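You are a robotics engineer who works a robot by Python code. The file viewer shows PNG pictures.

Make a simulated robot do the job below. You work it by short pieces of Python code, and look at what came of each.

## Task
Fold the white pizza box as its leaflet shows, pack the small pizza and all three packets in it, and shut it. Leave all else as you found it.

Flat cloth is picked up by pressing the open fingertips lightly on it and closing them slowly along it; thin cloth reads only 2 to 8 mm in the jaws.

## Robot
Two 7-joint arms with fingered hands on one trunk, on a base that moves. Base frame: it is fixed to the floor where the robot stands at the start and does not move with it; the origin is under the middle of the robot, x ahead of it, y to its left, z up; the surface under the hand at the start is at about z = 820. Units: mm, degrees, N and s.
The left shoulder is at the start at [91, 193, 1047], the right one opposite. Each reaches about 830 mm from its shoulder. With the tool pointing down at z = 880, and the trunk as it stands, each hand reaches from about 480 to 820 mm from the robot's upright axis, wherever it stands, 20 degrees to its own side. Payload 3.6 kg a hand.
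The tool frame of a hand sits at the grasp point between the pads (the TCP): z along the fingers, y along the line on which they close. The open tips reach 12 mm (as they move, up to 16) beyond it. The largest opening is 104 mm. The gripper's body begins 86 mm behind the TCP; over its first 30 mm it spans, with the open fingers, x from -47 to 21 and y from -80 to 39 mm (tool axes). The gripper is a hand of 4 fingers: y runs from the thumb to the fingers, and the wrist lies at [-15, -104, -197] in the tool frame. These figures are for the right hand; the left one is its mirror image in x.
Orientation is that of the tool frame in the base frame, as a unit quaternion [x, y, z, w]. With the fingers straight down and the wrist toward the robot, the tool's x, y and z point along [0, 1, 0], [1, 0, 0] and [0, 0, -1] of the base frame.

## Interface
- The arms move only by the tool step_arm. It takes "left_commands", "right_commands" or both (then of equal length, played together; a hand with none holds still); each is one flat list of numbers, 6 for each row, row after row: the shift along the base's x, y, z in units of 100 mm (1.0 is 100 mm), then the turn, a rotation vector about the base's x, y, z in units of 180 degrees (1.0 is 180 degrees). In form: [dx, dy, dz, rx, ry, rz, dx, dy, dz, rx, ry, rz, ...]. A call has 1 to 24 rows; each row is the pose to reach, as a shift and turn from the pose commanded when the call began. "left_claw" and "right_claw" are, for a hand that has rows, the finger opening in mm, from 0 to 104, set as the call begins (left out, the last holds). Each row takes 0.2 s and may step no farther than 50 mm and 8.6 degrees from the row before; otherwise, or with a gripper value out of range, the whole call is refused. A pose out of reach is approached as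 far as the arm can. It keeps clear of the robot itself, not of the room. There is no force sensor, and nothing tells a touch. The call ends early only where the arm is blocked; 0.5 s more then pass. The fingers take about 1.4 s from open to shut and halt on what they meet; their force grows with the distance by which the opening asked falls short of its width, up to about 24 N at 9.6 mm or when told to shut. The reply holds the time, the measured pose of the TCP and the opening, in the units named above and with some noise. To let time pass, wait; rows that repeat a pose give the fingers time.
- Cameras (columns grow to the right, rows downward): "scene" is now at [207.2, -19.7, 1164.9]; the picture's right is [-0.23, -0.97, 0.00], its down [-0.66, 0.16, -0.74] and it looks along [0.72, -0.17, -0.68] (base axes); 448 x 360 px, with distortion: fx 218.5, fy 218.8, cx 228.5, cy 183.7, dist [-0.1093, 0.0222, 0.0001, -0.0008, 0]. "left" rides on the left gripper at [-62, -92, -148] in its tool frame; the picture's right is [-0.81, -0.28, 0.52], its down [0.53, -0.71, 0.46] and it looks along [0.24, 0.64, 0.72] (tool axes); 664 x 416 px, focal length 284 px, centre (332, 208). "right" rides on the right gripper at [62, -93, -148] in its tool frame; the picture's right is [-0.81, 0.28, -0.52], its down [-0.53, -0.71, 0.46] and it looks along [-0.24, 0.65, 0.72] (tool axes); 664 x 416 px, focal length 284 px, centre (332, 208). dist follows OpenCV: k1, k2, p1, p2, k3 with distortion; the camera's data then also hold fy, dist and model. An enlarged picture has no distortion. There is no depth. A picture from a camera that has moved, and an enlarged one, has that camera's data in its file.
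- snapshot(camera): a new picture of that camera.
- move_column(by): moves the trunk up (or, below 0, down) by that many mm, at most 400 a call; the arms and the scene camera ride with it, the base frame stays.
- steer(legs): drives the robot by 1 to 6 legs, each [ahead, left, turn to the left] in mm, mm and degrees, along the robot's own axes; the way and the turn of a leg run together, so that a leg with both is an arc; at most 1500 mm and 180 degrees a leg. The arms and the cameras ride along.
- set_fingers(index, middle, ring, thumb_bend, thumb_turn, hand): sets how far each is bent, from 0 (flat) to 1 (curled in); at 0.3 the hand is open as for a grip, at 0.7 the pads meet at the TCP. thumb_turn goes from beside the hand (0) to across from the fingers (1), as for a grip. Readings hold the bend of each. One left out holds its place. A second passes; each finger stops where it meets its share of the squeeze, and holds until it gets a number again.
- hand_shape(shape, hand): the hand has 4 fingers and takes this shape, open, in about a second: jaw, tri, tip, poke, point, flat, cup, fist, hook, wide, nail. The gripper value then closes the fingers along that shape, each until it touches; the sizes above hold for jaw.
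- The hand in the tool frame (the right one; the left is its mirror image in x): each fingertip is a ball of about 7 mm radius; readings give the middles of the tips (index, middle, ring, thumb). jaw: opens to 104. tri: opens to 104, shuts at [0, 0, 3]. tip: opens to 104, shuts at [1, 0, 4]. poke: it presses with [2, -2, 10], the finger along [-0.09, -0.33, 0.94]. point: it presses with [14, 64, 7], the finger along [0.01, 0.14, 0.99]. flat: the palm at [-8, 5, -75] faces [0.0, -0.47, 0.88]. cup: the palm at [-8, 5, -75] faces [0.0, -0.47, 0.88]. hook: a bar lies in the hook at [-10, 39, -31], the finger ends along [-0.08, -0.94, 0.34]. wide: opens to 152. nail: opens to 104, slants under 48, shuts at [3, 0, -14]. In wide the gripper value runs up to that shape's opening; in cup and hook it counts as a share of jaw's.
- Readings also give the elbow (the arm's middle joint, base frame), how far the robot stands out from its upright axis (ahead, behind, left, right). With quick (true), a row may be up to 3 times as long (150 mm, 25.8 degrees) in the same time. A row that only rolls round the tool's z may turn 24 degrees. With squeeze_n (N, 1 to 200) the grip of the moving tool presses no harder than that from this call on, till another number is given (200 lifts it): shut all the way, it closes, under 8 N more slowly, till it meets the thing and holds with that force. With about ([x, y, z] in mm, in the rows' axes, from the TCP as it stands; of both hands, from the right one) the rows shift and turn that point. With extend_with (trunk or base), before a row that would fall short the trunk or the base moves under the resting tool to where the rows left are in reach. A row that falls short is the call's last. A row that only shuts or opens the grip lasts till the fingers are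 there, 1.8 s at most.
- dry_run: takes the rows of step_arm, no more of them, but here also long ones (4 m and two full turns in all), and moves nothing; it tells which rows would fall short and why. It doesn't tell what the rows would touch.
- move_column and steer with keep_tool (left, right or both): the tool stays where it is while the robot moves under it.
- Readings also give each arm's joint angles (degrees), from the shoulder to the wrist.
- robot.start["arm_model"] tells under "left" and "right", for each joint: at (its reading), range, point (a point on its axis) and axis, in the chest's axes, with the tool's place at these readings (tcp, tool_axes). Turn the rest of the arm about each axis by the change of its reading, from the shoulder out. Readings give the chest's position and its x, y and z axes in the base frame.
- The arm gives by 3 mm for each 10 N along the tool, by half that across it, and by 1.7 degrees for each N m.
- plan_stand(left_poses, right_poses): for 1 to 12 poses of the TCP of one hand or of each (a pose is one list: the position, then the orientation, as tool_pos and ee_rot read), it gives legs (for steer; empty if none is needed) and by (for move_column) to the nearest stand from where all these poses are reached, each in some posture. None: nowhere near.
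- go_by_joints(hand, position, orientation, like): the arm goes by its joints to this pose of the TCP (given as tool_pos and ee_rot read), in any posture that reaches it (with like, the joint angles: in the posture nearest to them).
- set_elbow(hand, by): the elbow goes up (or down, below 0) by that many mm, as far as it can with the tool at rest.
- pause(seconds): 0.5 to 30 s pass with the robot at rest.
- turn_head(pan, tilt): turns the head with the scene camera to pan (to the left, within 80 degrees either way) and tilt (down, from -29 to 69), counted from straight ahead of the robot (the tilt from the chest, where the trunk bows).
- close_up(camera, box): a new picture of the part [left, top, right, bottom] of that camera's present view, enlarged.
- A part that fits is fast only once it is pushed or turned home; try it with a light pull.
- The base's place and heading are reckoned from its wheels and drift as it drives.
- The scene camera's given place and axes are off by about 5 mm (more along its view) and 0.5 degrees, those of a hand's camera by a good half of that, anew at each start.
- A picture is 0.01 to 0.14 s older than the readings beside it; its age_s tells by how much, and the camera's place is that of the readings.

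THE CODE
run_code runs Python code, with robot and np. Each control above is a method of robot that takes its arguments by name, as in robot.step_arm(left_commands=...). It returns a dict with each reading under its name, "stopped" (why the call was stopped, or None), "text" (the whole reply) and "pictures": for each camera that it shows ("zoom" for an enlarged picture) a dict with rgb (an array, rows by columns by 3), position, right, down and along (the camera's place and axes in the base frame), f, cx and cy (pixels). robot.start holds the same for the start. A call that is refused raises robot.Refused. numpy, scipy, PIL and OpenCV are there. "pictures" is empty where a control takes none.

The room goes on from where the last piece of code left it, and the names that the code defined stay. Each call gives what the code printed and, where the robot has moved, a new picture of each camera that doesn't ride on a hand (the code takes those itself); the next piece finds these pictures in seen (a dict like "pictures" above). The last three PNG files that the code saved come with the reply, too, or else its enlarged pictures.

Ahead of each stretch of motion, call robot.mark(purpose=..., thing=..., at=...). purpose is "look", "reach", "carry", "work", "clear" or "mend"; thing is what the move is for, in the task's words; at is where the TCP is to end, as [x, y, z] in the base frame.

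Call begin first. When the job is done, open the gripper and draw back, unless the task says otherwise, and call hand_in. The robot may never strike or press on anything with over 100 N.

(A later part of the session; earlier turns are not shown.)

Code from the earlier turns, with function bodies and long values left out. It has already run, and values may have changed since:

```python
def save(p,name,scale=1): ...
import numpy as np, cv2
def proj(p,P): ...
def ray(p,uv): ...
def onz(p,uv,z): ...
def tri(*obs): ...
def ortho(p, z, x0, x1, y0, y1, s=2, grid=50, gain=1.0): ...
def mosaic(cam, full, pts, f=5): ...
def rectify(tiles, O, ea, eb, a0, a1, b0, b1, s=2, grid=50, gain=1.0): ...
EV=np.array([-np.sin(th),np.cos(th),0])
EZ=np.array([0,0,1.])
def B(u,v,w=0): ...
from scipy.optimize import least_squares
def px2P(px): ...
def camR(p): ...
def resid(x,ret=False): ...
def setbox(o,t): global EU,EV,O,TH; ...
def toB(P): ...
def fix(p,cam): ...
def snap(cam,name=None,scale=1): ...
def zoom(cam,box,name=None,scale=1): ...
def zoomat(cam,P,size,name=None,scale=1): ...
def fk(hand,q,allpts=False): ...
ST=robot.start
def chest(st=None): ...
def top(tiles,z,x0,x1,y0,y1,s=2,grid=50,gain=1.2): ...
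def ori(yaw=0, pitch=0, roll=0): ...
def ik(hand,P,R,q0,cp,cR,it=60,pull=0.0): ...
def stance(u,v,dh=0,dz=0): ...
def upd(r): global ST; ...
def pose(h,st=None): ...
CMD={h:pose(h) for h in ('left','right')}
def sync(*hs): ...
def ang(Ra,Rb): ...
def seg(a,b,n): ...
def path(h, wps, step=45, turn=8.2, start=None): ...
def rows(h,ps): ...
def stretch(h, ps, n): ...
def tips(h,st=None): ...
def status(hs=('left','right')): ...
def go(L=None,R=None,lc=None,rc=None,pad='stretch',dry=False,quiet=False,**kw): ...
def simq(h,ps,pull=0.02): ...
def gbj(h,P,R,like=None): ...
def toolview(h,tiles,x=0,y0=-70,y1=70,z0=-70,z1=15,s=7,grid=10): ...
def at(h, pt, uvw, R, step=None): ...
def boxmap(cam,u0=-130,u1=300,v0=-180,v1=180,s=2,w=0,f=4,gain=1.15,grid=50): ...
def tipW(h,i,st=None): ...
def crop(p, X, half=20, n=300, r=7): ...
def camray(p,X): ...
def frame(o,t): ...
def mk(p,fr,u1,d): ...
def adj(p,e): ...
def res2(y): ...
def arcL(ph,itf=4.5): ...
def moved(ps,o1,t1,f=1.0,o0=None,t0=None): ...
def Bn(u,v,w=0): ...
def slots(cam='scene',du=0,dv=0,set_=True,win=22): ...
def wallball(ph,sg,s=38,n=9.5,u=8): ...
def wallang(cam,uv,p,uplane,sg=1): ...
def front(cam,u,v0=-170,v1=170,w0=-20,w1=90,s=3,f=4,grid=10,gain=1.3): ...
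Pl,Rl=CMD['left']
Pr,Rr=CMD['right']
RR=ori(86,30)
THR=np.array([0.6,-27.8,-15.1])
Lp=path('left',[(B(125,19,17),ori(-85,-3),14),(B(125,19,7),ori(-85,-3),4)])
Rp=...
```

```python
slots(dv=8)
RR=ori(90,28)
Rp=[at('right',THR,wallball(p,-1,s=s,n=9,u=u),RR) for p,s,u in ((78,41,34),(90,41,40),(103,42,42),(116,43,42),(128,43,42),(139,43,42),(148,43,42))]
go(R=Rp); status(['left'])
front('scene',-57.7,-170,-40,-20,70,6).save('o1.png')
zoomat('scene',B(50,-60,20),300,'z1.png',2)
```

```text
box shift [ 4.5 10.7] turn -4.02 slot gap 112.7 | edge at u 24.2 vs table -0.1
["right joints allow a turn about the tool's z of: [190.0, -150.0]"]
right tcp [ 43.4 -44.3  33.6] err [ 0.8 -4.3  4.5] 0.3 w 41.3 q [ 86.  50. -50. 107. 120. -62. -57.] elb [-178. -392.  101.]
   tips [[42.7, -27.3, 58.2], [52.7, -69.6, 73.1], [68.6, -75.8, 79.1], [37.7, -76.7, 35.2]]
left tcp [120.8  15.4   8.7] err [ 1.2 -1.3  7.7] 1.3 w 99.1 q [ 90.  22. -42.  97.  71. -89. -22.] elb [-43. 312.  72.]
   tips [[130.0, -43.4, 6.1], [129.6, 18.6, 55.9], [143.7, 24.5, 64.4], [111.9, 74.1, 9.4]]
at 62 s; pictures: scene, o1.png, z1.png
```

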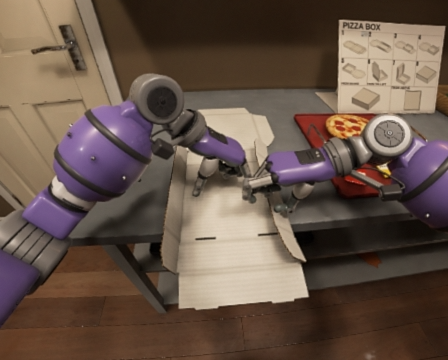

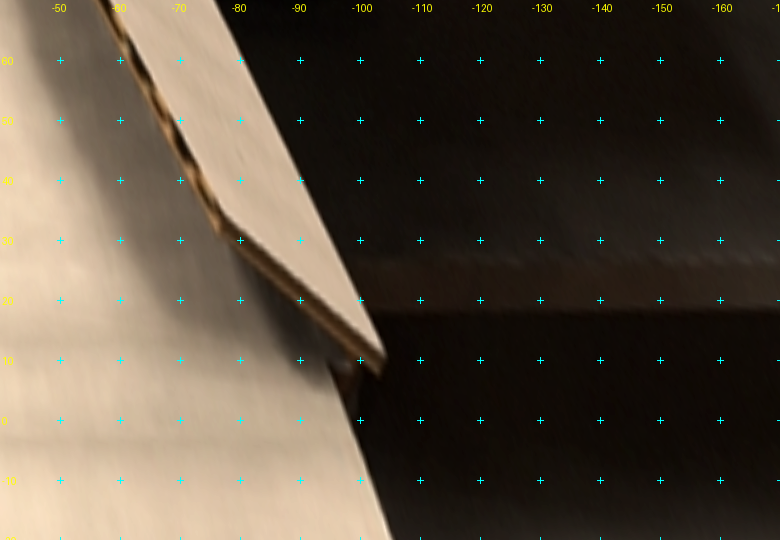

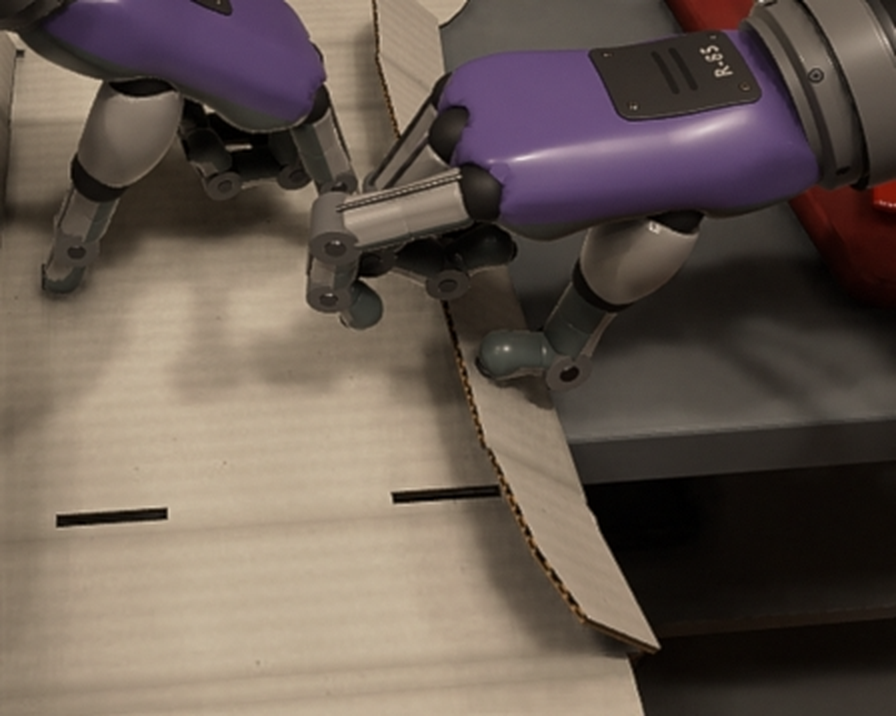

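```python
upd(robot.pause(seconds=2.5)); status(['right'])
go(R=[at('right',THR,wallball(p,-1,s=42,n=10,u=42),RR) for p in (132,115,98,82,68,64)])
slots()
front('scene',-57.7,-150,150,-20,70,3.5).save('o1.png')
```

```text
right tcp [ 42.1 -42.6  34.1] err [-0.5 -2.6  5. ] 0.3 w 40.5 q [ 86.  50. -50. 107. 120. -62. -57.] elb [-173. -390.  103.]
   tips [[41.5, -25.7, 58.7], [51.3, -67.9, 73.6], [67.2, -74.1, 79.6], [36.9, -74.9, 34.4]]
["right joints allow a turn about the tool's z of: [200.0, -140.0]"]
right tcp [  42.3 -100.5   33.6] err [-0.3 -1.4  1.6] 0.1 w 40.4 q [ 83.  56. -45. 103. 126. -68. -64.] elb [-200. -411.  108.]
   tips [[41.6, -83.6, 58.2], [51.6, -125.9, 73.0], [67.6, -132.1, 78.9], [40.5, -132.5, 33.7]]
box shift [0.5 0.8] turn -0.28 slot gap 112.8 | edge at u 23.7 vs table -0.4
at 68 s; pictures: scene, o1.png
```

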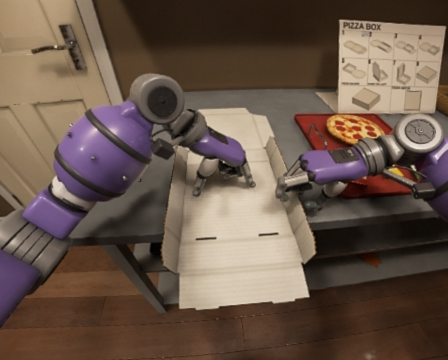

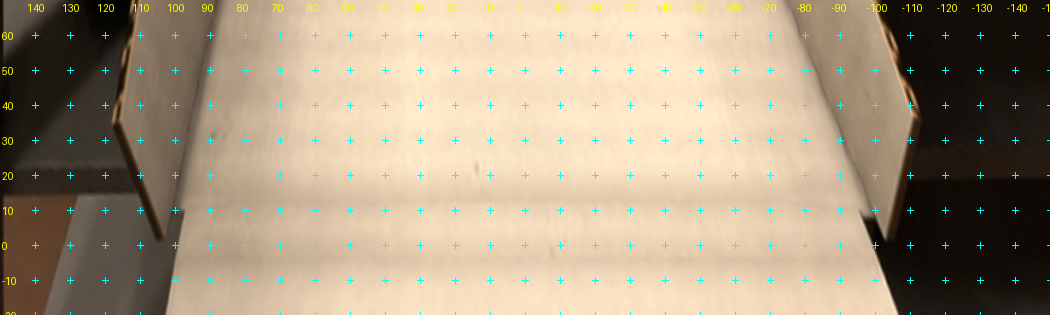

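```python
THO=np.array([0,-59.5,2.]); IDO=np.array([0.5,58.2,3.])
def earball(psi,sg,end,wall,h=28,s=44,n=9.3):
    a=np.radians(wall); p=np.radians(psi); du=np.array([-1. if end=='f' else 1.,0,0])
    H=np.array([1.5 if end=='f' else 209.9,sg*(103.3+h*np.cos(a)),h*np.sin(a)-1])
    N=np.array([0,-sg*np.sin(a),np.cos(a)])
    return tuple(H+s*(du*np.cos(p)+N*np.sin(p))+n*(du*np.sin(p)-N*np.cos(p)))
RR=ori(90,14)
pre=path('right',[at('right',THO,(0,-160,30),ori(90,22),30),at('right',THO,earball(-12,-1,'f',78),RR,25)])
arc=[at('right',THO,earball(p,-1,'f',78-10*max(0,(p-120)/55)),ori(90+10*p/175,14)) for p in np.linspace(5,175,12)]
simq('right',pre+arc)
robot.mark(purpose='reach',thing='right front ear of the pizza box',at=pre[-1][0].tolist())
go(R=pre,rc=104)
robot.mark(purpose='work',thing='right front ear of the pizza box',at=arc[-1][0].tolist())
go(R=arc[:7])
zoomat('scene',B(0,-80,20),260,'z1.png',2)
```

```text
right end q [ 96.  44. -52. 105. 112. -78. -50.] min margin 15 max err 0.0 elbow [-132. -369.  120.]
["right joints allow a turn about the tool's z of: [40.0, -170.0]"]
right tcp [-40.9 -70.1  39.2] err [-1.3 -0.3  0.3] 0.5 w 97.5 q [ 88.  62. -50. 128. 110. -62. -39.] elb [-212. -433.  141.]
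   tips [[-40.3, -14.0, 51.7], [-31.8, -85.4, 83.6], [-15.8, -90.1, 90.8], [-41.5, -128.8, 24.0]]
["right joints allow a turn about the tool's z of: [170.0, -160.0]"]
right tcp [-6.9 -8.5 52.4] err [ 0.4 -0.2  0.4] 0.3 w 93.6 q [ 96.  46. -55. 119. 106. -68. -36.] elb [-139. -377.  124.]
   tips [[-11.8, 47.4, 64.6], [3.9, -22.6, 96.8], [20.2, -25.7, 104.0], [-2.7, -61.8, 37.2]]
at 73 s; pictures: scene, z1.png
```

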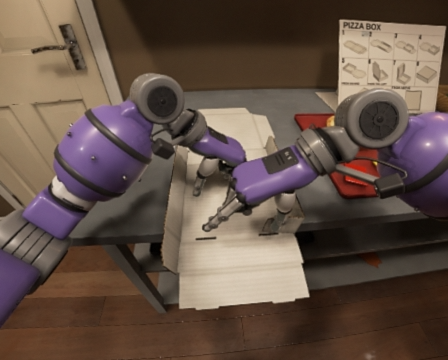

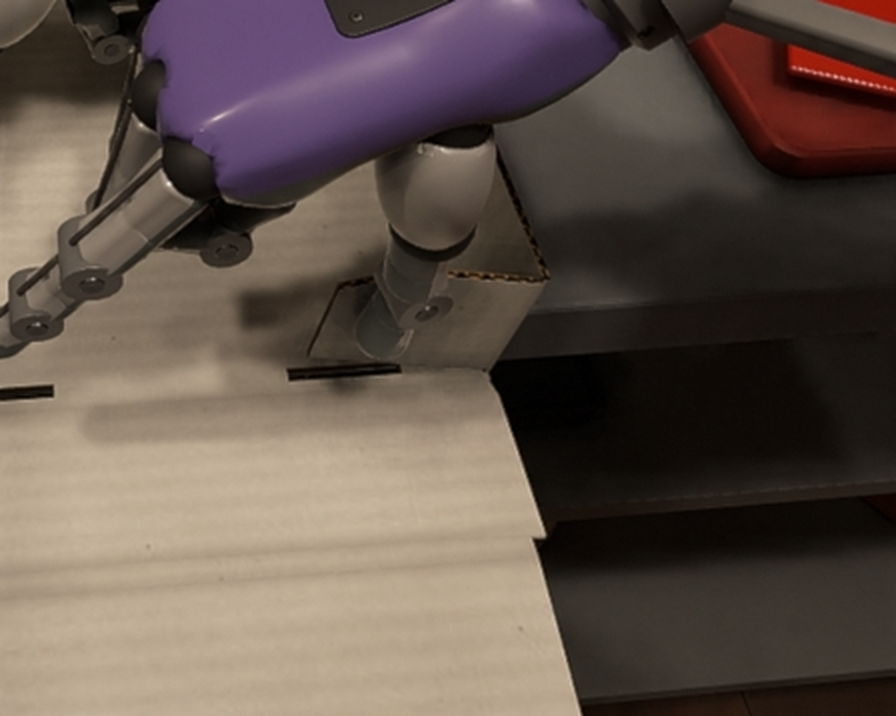

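```python
go(R=arc[7:]+[arc[-1]]*2)
print(ST['right_fingertips'])
zoomat('scene',B(20,-90,20),260,'z1.png',2); zoomat('right',B(20,-100,30),130,'z2.png',1.3)
```

```text
["right joints allow a turn about the tool's z of: [190.0, -140.0]"]
right tcp [ 34.4 -43.4  46.8] err [-0.2  1.9  0.6] 0.2 w 93.8 q [ 96.  44. -53. 105. 113. -77. -51.] elb [-130. -371.  122.]
   tips [[24.8, 11.9, 59.2], [46.3, -56.7, 91.2], [62.8, -58.4, 98.4], [43.7, -93.8, 31.8]]
[[-0.3, 57.4, 1.6], [-9.4, -4.0, -46.7], [-25.4, -6.7, -54.8], [-0.2, -53.4, 2.1]]
at 79 s; pictures: scene, z1.png, z2.png
```

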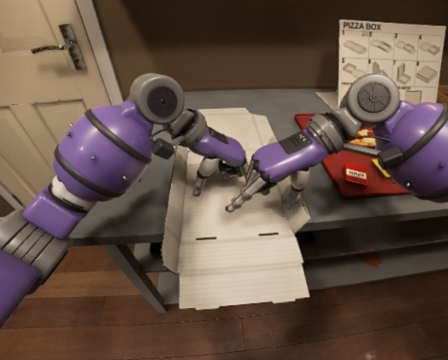

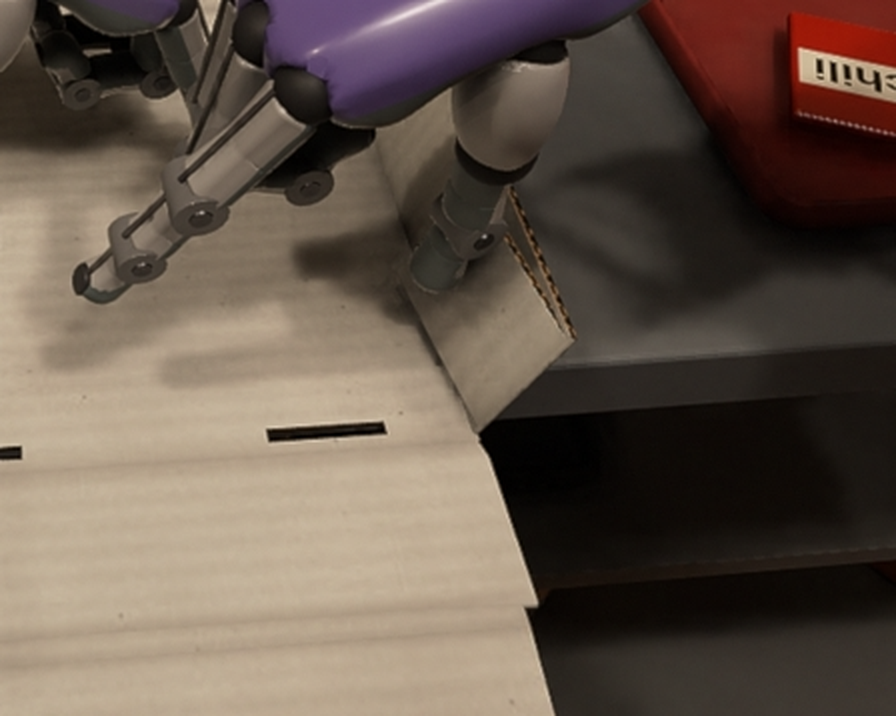

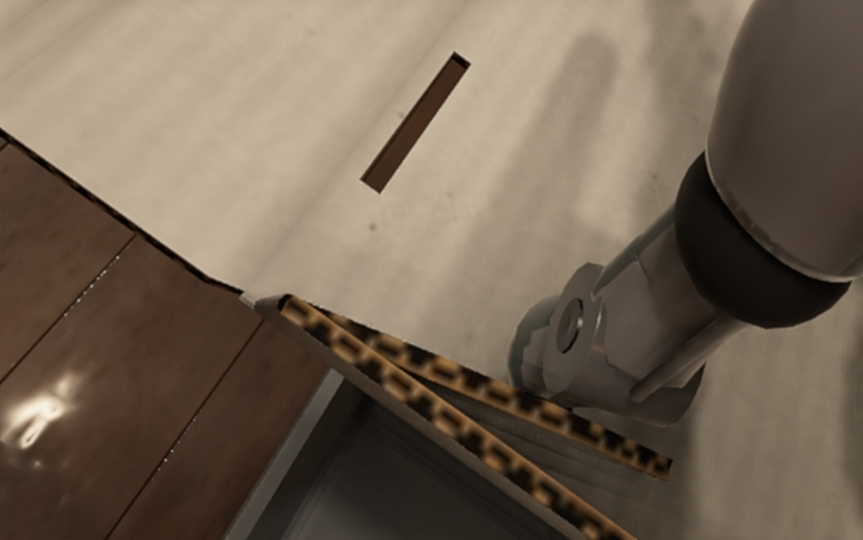

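```python
boxmap('scene',u0=0,u1=460,v0=-600,v1=-100,s=2,w=8,f=4,gain=1.5).save('oa.png')
print(toB(snap('scene')['position']))
```

```text
[-202.26   32.94  339.71]
at 84 s; pictures: oa.png
```

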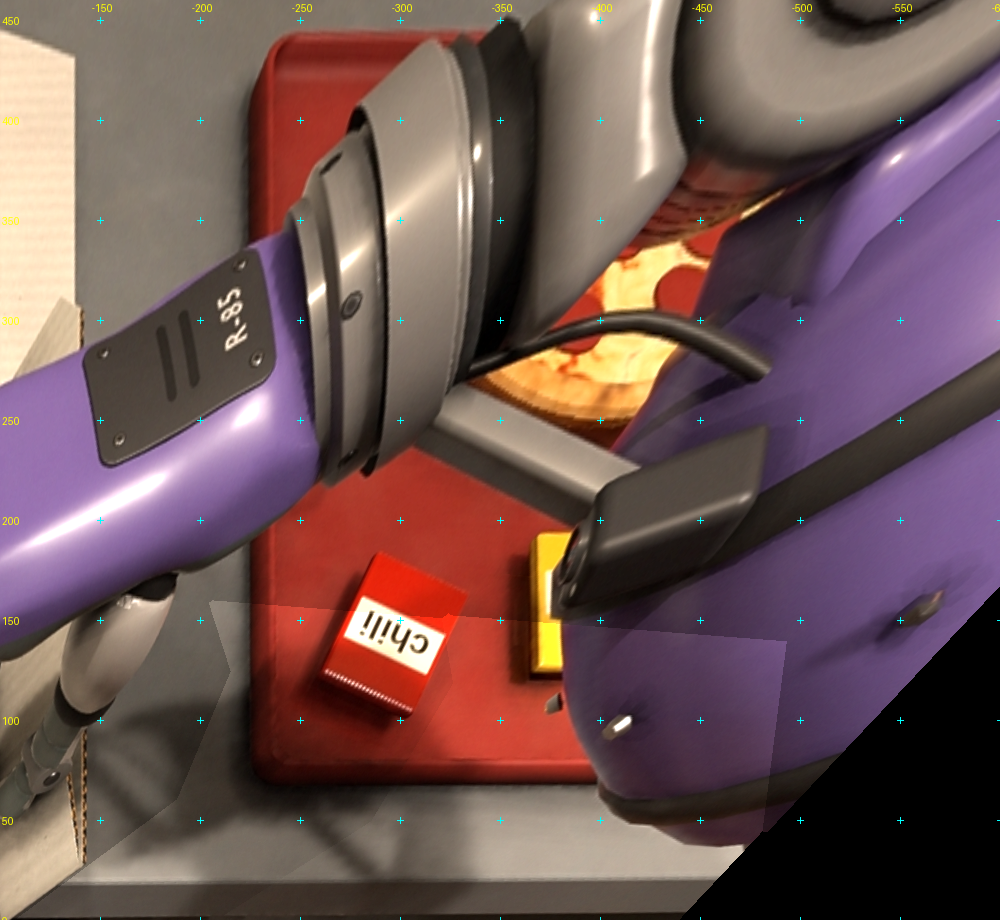

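```python
def up(p,dw): return (p[0],p[1],p[2]+dw)
RI=ori(42,-12)
pre=path('right',[at('right',THO,up(earball(150,-1,'f',74),14),ori(98,14),20),at('right',THO,up(earball(135,-1,'f',76),46),ori(95,12),25),
   at('right',IDO,(150,-105,100),ori(62,-4),40),at('right',IDO,up(earball(-14,-1,'b',78,h=30),52),RI,40),at('right',IDO,earball(-14,-1,'b',78,h=30),RI,26)])
arc=[at('right',IDO,earball(p,-1,'b',78-8*max(0,(p-120)/50),h=30),RI) for p in np.linspace(5,170,12)]
simq('right',pre+arc)
for P,R in pre: print(toB(P+R@IDO).round(0),toB(P+R@THO).round(0),toB(P+R@np.array([-47,30,-65])).round(0))
P,R=pose('left'); print('left',[toB(P+R@np.array(t)).round(0) for t in ([-24,67,-30],[47,67,-30],[-24,40,-100],[47,40,-100],[15,-104,-197])])
```

```text
right end q [115.  46. -69. 100.  82. -80.   6.] min margin 30 max err 0.0 elbow [-116. -377.  192.]
[21. 21. 67.] [ 40. -92.  39.] [ 75. -15. 126.]
[19. 31. 76.] [ 35. -82.  48.] [ 72.  -6. 135.]
[17. 36. 90.] [ 31. -78.  65.] [ 69.  -1. 150.]
[ 15.  41. 105.] [ 26. -74.  81.] [ 66.   4. 165.]
[ 43.  14. 104.] [  40. -102.   87.] [ 90. -26. 166.]
[ 70. -14. 103.] [  53. -130.   92.] [113. -56. 167.]
[ 97. -44. 102.] [  67. -158.   98.] [136. -86. 168.]
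[124. -74. 101.] [  81. -184.  104.] [ 159. -117.  169.]
[ 150. -105.  100.] [  95. -209.  109.] [ 181. -148.  170.]
[ 184. -112.   92.] [ 118. -209.  107.] [ 212. -156.  163.]
[ 218. -120.   84.] [ 141. -208.  104.] [ 242. -164.  156.]
[ 250. -129.   76.] [ 165. -206.  102.] [ 272. -173.  149.]
[ 250. -129.   50.] [ 165. -206.   76.] [ 272. -173.  123.]
[ 250. -129.   24.] [ 165. -206.   50.] [ 272. -173.   97.]
left [array([107., -56.,  36.]), array([177., -44.,  37.]), array([103., -31., 107.]), array([173., -20., 108.]), array([119., 115., 209.])]
at 84 s; pictures: none, as the robot has not moved
```

```python
pre=path('right',[at('right',THO,up(earball(150,-1,'f',74),14),ori(98,14),20),at('right',THO,up(earball(135,-1,'f',76),46),ori(95,12),25),
   at('right',IDO,(60,-85,102),ori(72,0),45),at('right',IDO,(150,-120,95),ori(55,-7),45),at('right',IDO,up(earball(-14,-1,'b',78,h=30),42),RI,45),at('right',IDO,earball(-14,-1,'b',78,h=30),RI,22)])
robot.mark(purpose='reach',thing='right back ear of the pizza box',at=pre[-1][0].tolist())
go(R=pre)
a=zoomat('scene',B(0,-80,20),200); b=zoomat('right',B(240,-115,25),160); s_=snap('scene')
save(a,'z1.png',2); save(b,'z2.png',1.3)
```

```text
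["right joints allow a turn about the tool's z of: [150.0, -50.0]"]
right tcp [ 207.7 -166.6   38.3] err [-1.2  0.2 -0.9] 0.1 w 98.9 q [114.  36. -64.  75.  80. -81. -11.] elb [ -83. -338.  184.]
   tips [[249.4, -129.5, 24.9], [218.3, -169.8, 84.9], [228.3, -182.3, 93.3], [163.0, -206.0, 48.6]]
at 89 s; pictures: scene, z1.png, z2.png
```

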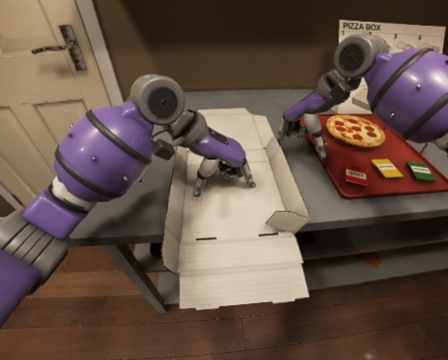

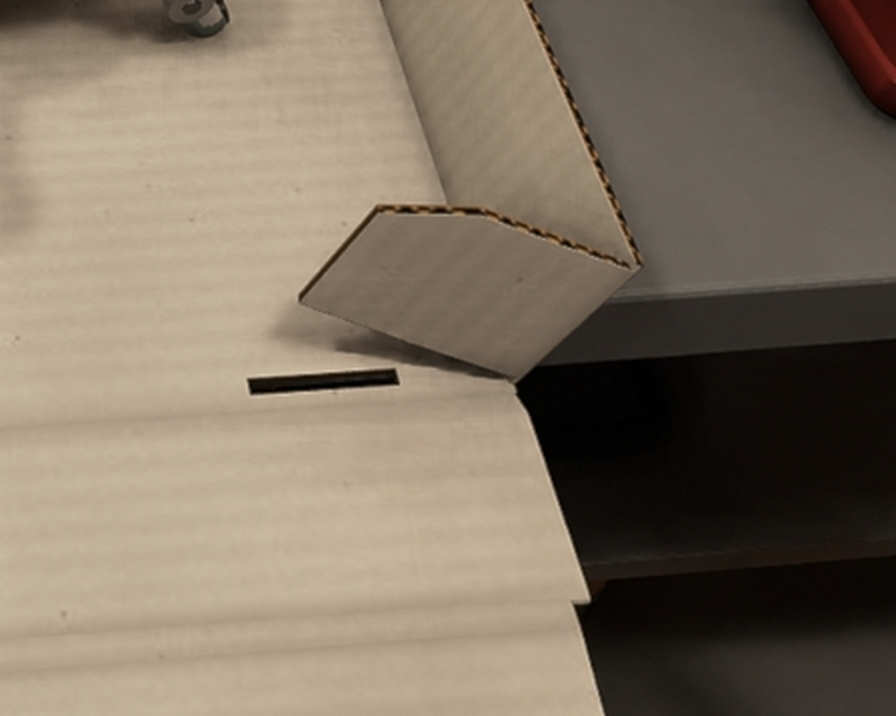

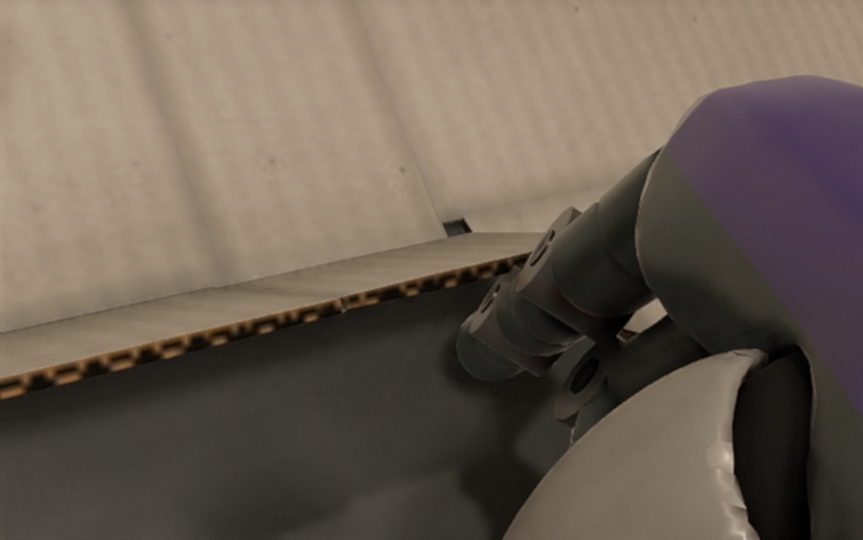

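```python
def earpt(h,x,wall,psi,sg,end):
    return np.array(earball(psi,sg,end,wall,h=h,s=x,n=0))
EP={'top':(50,0),'tip':(1.9,59.2),'c1':(37.9,59.2),'c2':(47.9,39.3),'root':(1.9,0)}
def fitear(p,pix,sg,end,scale=2):
    f=lambda z: np.concatenate([proj(p,B(*earpt(*EP[k],z[0],z[1],sg,end)))-np.array(v)/scale for k,v in pix.items()])
    s=least_squares(f,[75,90]); print('wall %.1f ear %.1f rms %.1f'%(*s.x,np.sqrt(np.mean(s.fun**2)))); return s.x
fitear(a,dict(top=(640,265),tip=(300,300),c1=(378,207),c2=(484,212),root=(514,380)),-1,'f')
```

```text
wall 68.0 ear 102.9 rms 1.0
at 89 s; pictures: none, as the robot has not moved
```

```python
arc=[at('right',IDO,earball(p,-1,'b',70+5*np.sin(np.radians(min(p*1.5,180))),h=30),RI) for p in np.linspace(0,168,12)]
out=path('right',[at('right',IDO,up(earball(145,-1,'b',70,h=30),12),RI,20),at('right',IDO,up(earball(130,-1,'b',70,h=30),50),RI,22)],start=arc[-1])
robot.mark(purpose='work',thing='right back ear of the pizza box',at=arc[-1][0].tolist())
go(R=arc+[arc[-1]]*5+out)
a=zoomat('scene',B(210,-80,20),200); b=zoomat('right',B(210,-80,25),160); c=zoomat('scene',B(0,0,20),330)
save(a,'z1.png',2); save(b,'z2.png',1.3); save(c,'z3.png',2)
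```

```text
["right joints allow a turn about the tool's z of: [160.0, -80.0]"]
right tcp [ 147.2 -115.2  105.2] err [-0.  -0.9 -0.6] 0.2 w 92.5 q [120.  38. -64.  92.  84. -88.   5.] elb [ -88. -346.  212.]
   tips [[188.8, -78.0, 91.8], [157.8, -118.4, 151.8], [167.9, -130.9, 160.2], [102.7, -154.8, 115.5]]
at 95 s; pictures: scene, z1.png, z2.png, z3.png
```

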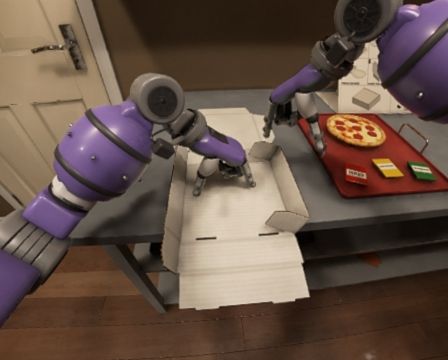

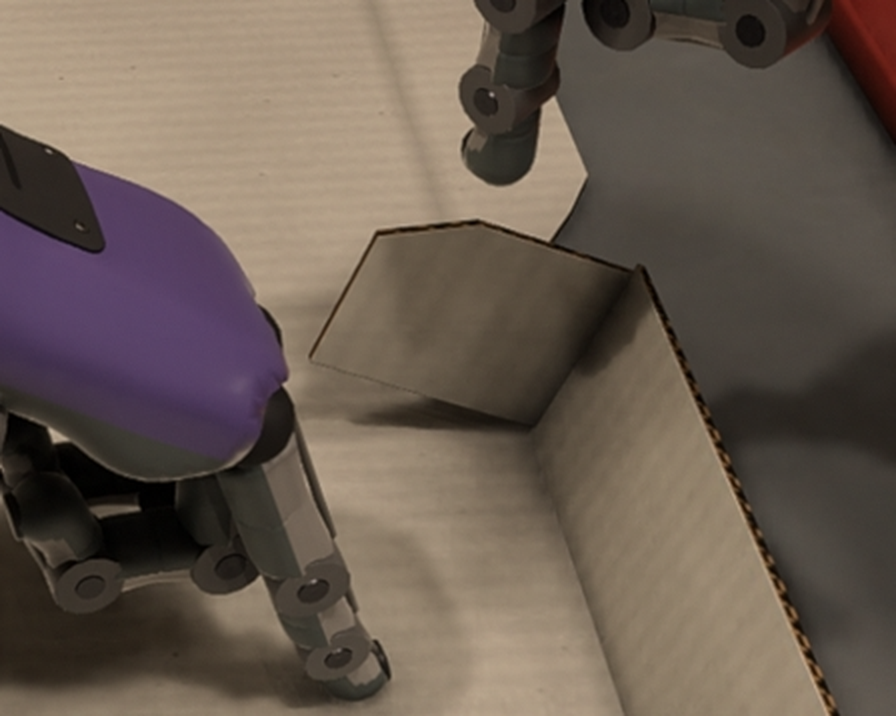

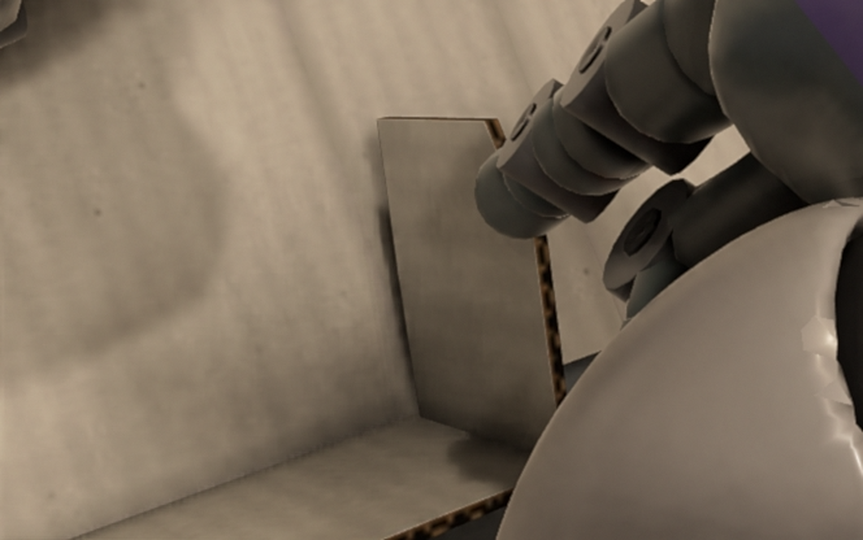

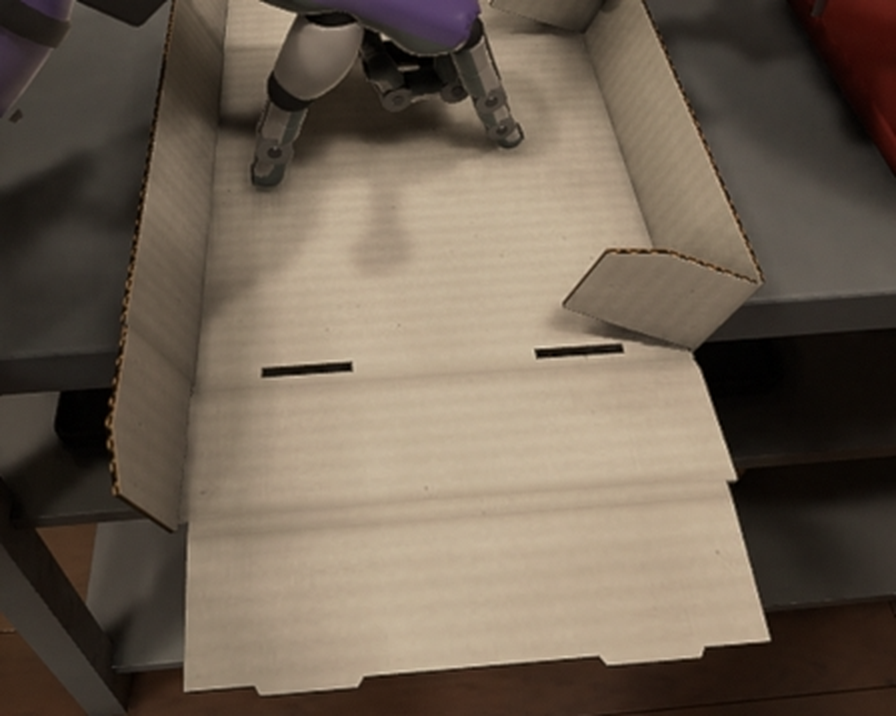

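```python
fitear(a,dict(top=(641,266),tip=(311,358),c1=(377,232),c2=(478,221),root=(535,426)),-1,'b')
fitear(c,dict(top=(763,281),tip=(565,306),c1=(609,250),c2=(672,251),root=(692,349)),-1,'f')
fitear(c,dict(tip=(176,530),c1=(116,492)),1,'f')
RH=ori(85,-3)
Rp=path('right',[(B(112,-75,100),ori(70,-6),40),(B(112,-22,70),RH,40),(B(112,-19,20),RH,25),(B(112,-19,7),RH,6)])
RL=ori(-90,14)
Lp=path('left',[(B(118,22,72),ori(-85,3),40),at('left',THO,(20,135,72),ori(-90,14),45),at('left',THO,up(earball(-14,1,'f',70),40),RL,45),at('left',THO,earball(-14,1,'f',70),RL,22)])
print(len(Lp),len(Rp)); simq('left',Lp); simq('right',Rp)
for (P,R),(P2,R2_) in zip(Lp,Rp+[Rp[-1]]*9): print(toB(P+R@IDO).round(0),toB(P+R@THO).round(0),'|',toB(P2+R2_@IDO).round(0),toB(P2+R2_@THO).round(0))
```

```text
wall 69.7 ear 84.9 rms 0.9
wall 69.0 ear 102.4 rms 0.7
wall 66.6 ear 1.8 rms 0.9
9 12
left end q [ 69.  47. -28. 135.  91. -75. -20.] min margin 9 max err 0.0 elbow [-148.  439.   53.]
right end q [107.  32. -66.  93.  93. -75. -34.] min margin 29 max err 0.0 elbow [ -78. -316.  147.]
[126. -38.  33.] [111.  78.  35.] | [175. -61.  91.] [ 100. -149.  113.]
[124. -36.  72.] [113.  81.  67.] | [161. -47.  91.] [  97. -144.  110.]
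[ 89. -17.  81.] [82. 99. 69.] | [146. -34.  91.] [  94. -138.  107.]
[55.  1. 90.] [ 51. 117.  70.] | [131. -21.  91.] [  92. -131.  104.]
[ 21.  21. 100.] [ 20. 135.  72.] | [124.   8.  77.] [  99. -107.   88.]
[-9. 19. 93.] [ -9. 133.  65.] | [117.  36.  64.] [107. -81.  71.]
[-38.  17.  86.] [-39. 131.  59.] | [117.  37.  47.] [107. -80.  54.]
[-38.  17.  66.] [-39. 131.  39.] | [117.  38.  31.] [107. -79.  38.]
[-38.  17.  46.] [-39. 131.  19.] | [117.  39.  14.] [107. -78.  21.]
at 95 s; pictures: none, as the robot has not moved
```

```python
RI2=ori(85,-12)
e0=earball(122,-1,'f',69,h=28,s=42,n=-9)
pre=path('right',[at('right',IDO,(120,-105,95),ori(62,-12),45),at('right',IDO,(e0[0]+5,e0[1],80),RI2,45),at('right',IDO,e0,RI2,22)])
arc=[at('right',IDO,earball(p,-1,'f',69,h=28,s=42,n=-9),RI2) for p in (105,90,75,62,62,80,100,112)]
simq('right',pre+arc); print(e0)
robot.mark(purpose='mend',thing='right front ear of the pizza box',at=arc[3][0].tolist())
go(R=pre+arc+path('right',[at('right',IDO,(30,-72,90),RI2,28)],start=arc[-1]))
c=zoomat('scene',B(0,-80,20),200); save(c,'z1.png',2)
```

```text
right end q [112.  55. -65. 115. 101. -84. -29.] min margin 20 max err 0.0 elbow [-154. -408.  190.]
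(np.float64(31.389041963202438), np.float64(-84.53451652308172), np.float64(36.19545402867709))
["right joints allow a turn about the tool's z of: [190.0, -150.0]"]
right tcp [  26.6 -127.9  105.1] err [1.  0.2 0.1] 0.3 w 92.5 q [114.  50. -57. 112. 104. -93. -25.] elb [-133. -393.  197.]
   tips [[32.0, -72.3, 91.7], [36.3, -123.0, 151.7], [52.1, -125.5, 160.2], [20.5, -187.2, 115.4]]
at 100 s; pictures: scene, z1.png
```

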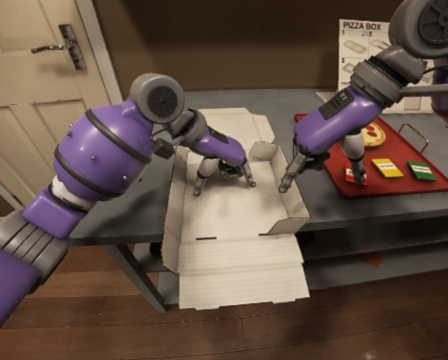

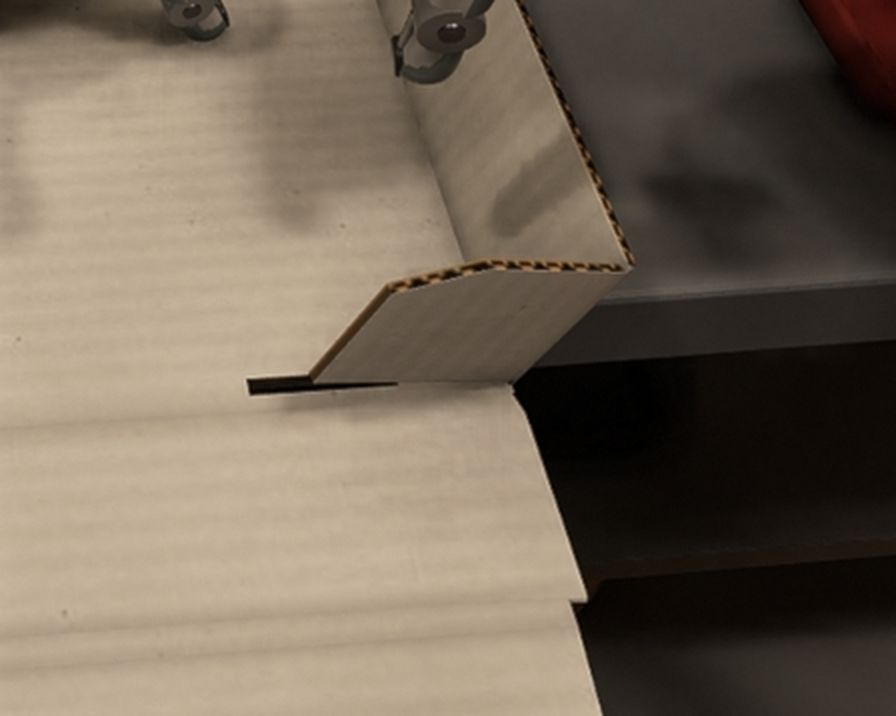

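```python
fitear(c,dict(top=(632,265),tip=(312,380),c1=(390,287),c2=(490,264),root=(513,383)),-1,'f')
Lp=path('left',[(B(118,25,72),ori(-85,3),40),at('left',THO,(70,165,80),ori(-90,12),45),at('left',THO,up(earball(-14,1,'f',67),42),RL,45),at('left',THO,earball(-14,1,'f',67),RL,22)])
Rp=[CMD['right']]*2+path('right',[(B(105,-60,90),ori(85,-8),35),(B(112,-22,60),RH,35),(B(112,-19,18),RH,25),(B(112,-19,6),RH,6)])
for (P,R),(P2,R2_) in zip(Lp+[Lp[-1]]*3,Rp+[Rp[-1]]*9): print(toB(P+R@IDO).round(0),toB(P+R@THO).round(0),'|',toB(P2+R2_@IDO).round(0),toB(P2+R2_@THO).round(0))
```

```text
wall 69.1 ear 82.4 rms 0.8
[126. -37.  33.] [111.  80.  35.] | [ 30. -72.  90.] [  20. -187.  115.]
[124. -33.  72.] [113.  84.  67.] | [ 30. -72.  90.] [  20. -187.  115.]
[106.  -6.  83.] [ 99. 111.  71.] | [ 50. -55.  87.] [  40. -170.  111.]
[88. 22. 93.] [ 84. 138.  76.] | [ 70. -37.  84.] [  60. -153.  106.]
[ 70.  50. 103.] [ 70. 165.  80.] | [ 90. -20.  82.] [  80. -136.  101.]
[34. 39. 98.] [ 34. 154.  73.] | [109.  -3.  79.] [ 100. -119.   96.]
[-2. 28. 92.] [ -3. 143.  66.] | [113.  16.  66.] [ 103. -100.   79.]
[-38.  18.  87.] [-39. 132.  59.] | [117.  36.  54.] [107. -81.  61.]
[-38.  18.  66.] [-39. 132.  38.] | [117.  37.  33.] [107. -80.  40.]
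[-38.  18.  45.] [-39. 132.  17.] | [117.  39.  12.] [107. -78.  19.]
[-38.  18.  45.] [-39. 132.  17.] | [117.  39.   6.] [107. -78.  13.]
[-38.  18.  45.] [-39. 132.  17.] | [117.  39.  -0.] [107. -78.   7.]
[-38.  18.  45.] [-39. 132.  17.] | [117.  39.  -0.] [107. -78.   7.]
at 100 s; pictures: none, as the robot has not moved
```

```python
robot.mark(purpose='reach',thing='left front ear of the pizza box',at=Lp[-1][0].tolist())
go(Lp,Rp,pad='hold')
slots()
THO_L=np.array([0,-57.,2])
arc=[at('left',THO_L,earball(p,1,'f',67+6*np.sin(np.radians(min(p*1.5,180)))-3*max(0,(p-130)/40),h=29),ori(-90-10*p/170,14+7*np.sin(np.radians(min(p*1.1,150))))) for p in np.linspace(2,170,12)]
out=path('left',[at('left',THO_L,up(earball(148,1,'f',67),14),ori(-98,17),20),at('left',THO_L,up(earball(135,1,'f',67),50),ori(-95,14),22)],start=arc[-1])
robot.mark(purpose='work',thing='left front ear of the pizza box',at=arc[-1][0].tolist())
go(arc+[arc[-1]]*6+out)
c=zoomat('scene',B(0,0,20),330); save(c,'z1.png',2); d=zoomat('left',B(0,85,30),160); save(d,'z2.png',1.3)
```

```text
["left joints allow a turn about the tool's z of: [190.0, -20.0]", "right joints allow a turn about the tool's z of: [210.0, -130.0]"]
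left tcp [-39.1  73.1  33. ] err [-0.2 -2.  -0.4] 0.3 w 96.2 q [ 64.  41. -22. 135.  88. -82. -20.] elb [-152.  417.   27.]
   tips [[-39.3, 16.9, 43.7], [-29.9, 87.4, 78.0], [-15.0, 93.3, 85.1], [-39.1, 129.9, 18.5]]
right tcp [112.7 -18.9   8.8] err [0.7 0.1 2.8] 1.0 w 92.5 q [105.  32. -64.  93.  92. -76. -34.] elb [ -79. -315.  140.]
   tips [[117.9, 39.6, 4.1], [121.7, -22.0, 55.7], [137.4, -25.7, 63.9], [106.9, -79.0, 8.7]]
slots [None, None]
["left joints allow a turn about the tool's z of: [160.0, -170.0]"]
left tcp [ 20.8  23.2 105.6] err [-0.5 -1.8  0.4] 0.4 w 98.9 q [ 87.  28. -29. 117.  91. -90. -20.] elb [-61. 344.  68.]
   tips [[15.3, -32.8, 116.2], [31.5, 36.5, 150.5], [46.9, 41.0, 157.6], [26.1, 79.8, 91.1]]
at 111 s; pictures: scene, z1.png, z2.png
```

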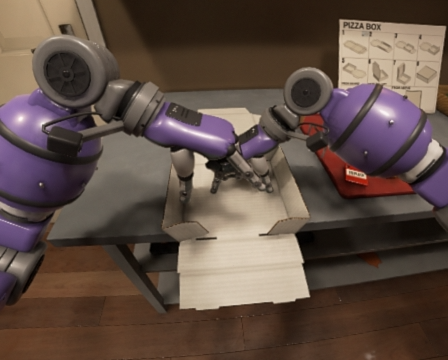

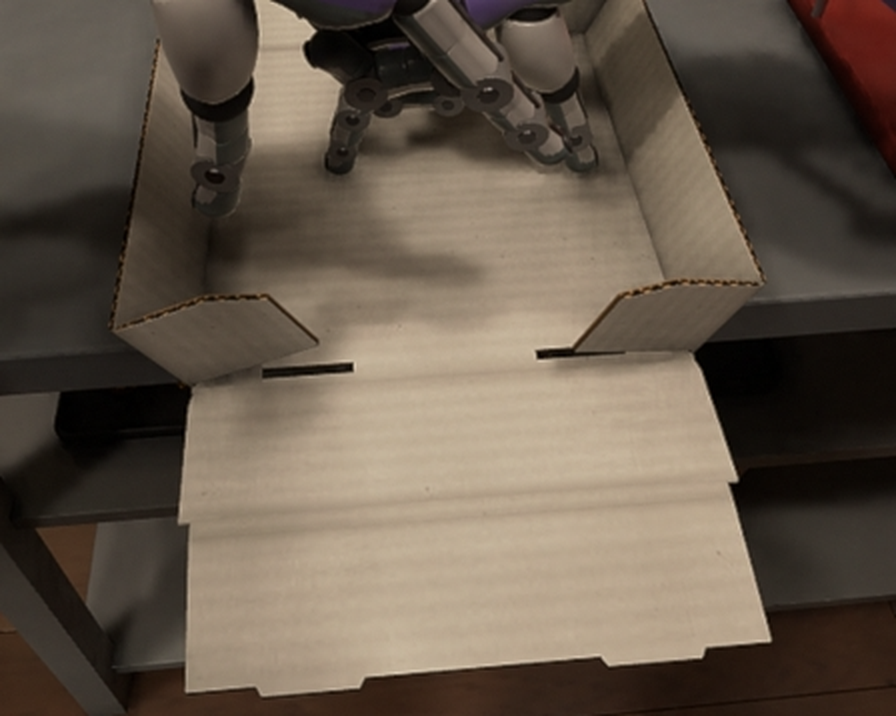

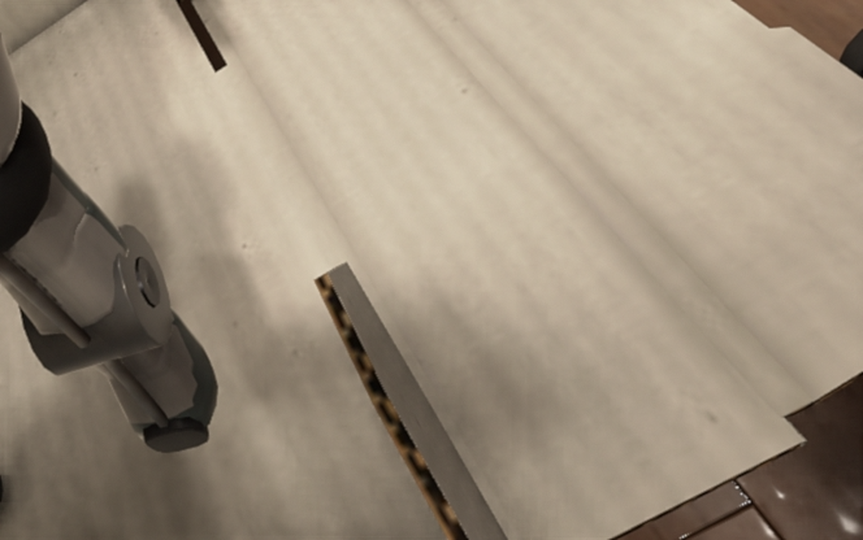

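```python
fitear(c,dict(top=(112,328),tip=(318,343),c1=(268,297),c2=(203,297),root=(192,385)),1,'f')
LI=ori(-42,-12); IDL=np.array([-0.5,58.,3.])
pre=path('left',[at('left',IDL,(35,90,105),ori(-75,0),45),at('left',IDL,(150,125,95),ori(-55,-7),45),at('left',IDL,up(earball(-14,1,'b',66,h=31),42),LI,45),at('left',IDL,earball(-14,1,'b',66,h=31),LI,22)])
arc=[at('left',IDL,earball(p,1,'b',66+5*np.sin(np.radians(min(p*1.5,180))),h=31),LI) for p in np.linspace(0,170,12)]
out=path('left',[at('left',IDL,up(earball(145,1,'b',66,h=31),12),LI,20),at('left',IDL,up(earball(130,1,'b',66,h=31),50),LI,22)],start=arc[-1])
simq('left',pre+arc+out)
robot.mark(purpose='reach',thing='left back ear of the pizza box',at=pre[-1][0].tolist())
go(pre,quiet=True)
robot.mark(purpose='work',thing='left back ear of the pizza box',at=arc[-1][0].tolist())
go(arc+[arc[-1]]*6+out)
a=zoomat('scene',B(210,60,20),250); save(a,'z1.png',2); b=zoomat('left',B(210,80,25),160); save(b,'z2.png',1.3)
```

```text
wall 64.8 ear 89.7 rms 1.1
left end q [118.  39. -61.  99.  79. -91.  18.] min margin 18 max err 0.0 elbow [-37. 387. 203.]
["left joints allow a turn about the tool's z of: [70.0, -150.0]"]
["left joints allow a turn about the tool's z of: [90.0, -150.0]"]
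left tcp [145.8 117.4 108.4] err [-1.5 -0.2 -0. ] 0.2 w 95.2 q [ 107.   32.  -45.   99.   70. -103.   15.] elb [-28. 361. 155.]
   tips [[183.8, 81.9, 93.6], [157.0, 119.8, 155.1], [165.4, 132.3, 164.1], [102.3, 156.7, 120.0]]
at 120 s; pictures: scene, z1.png, z2.png
```

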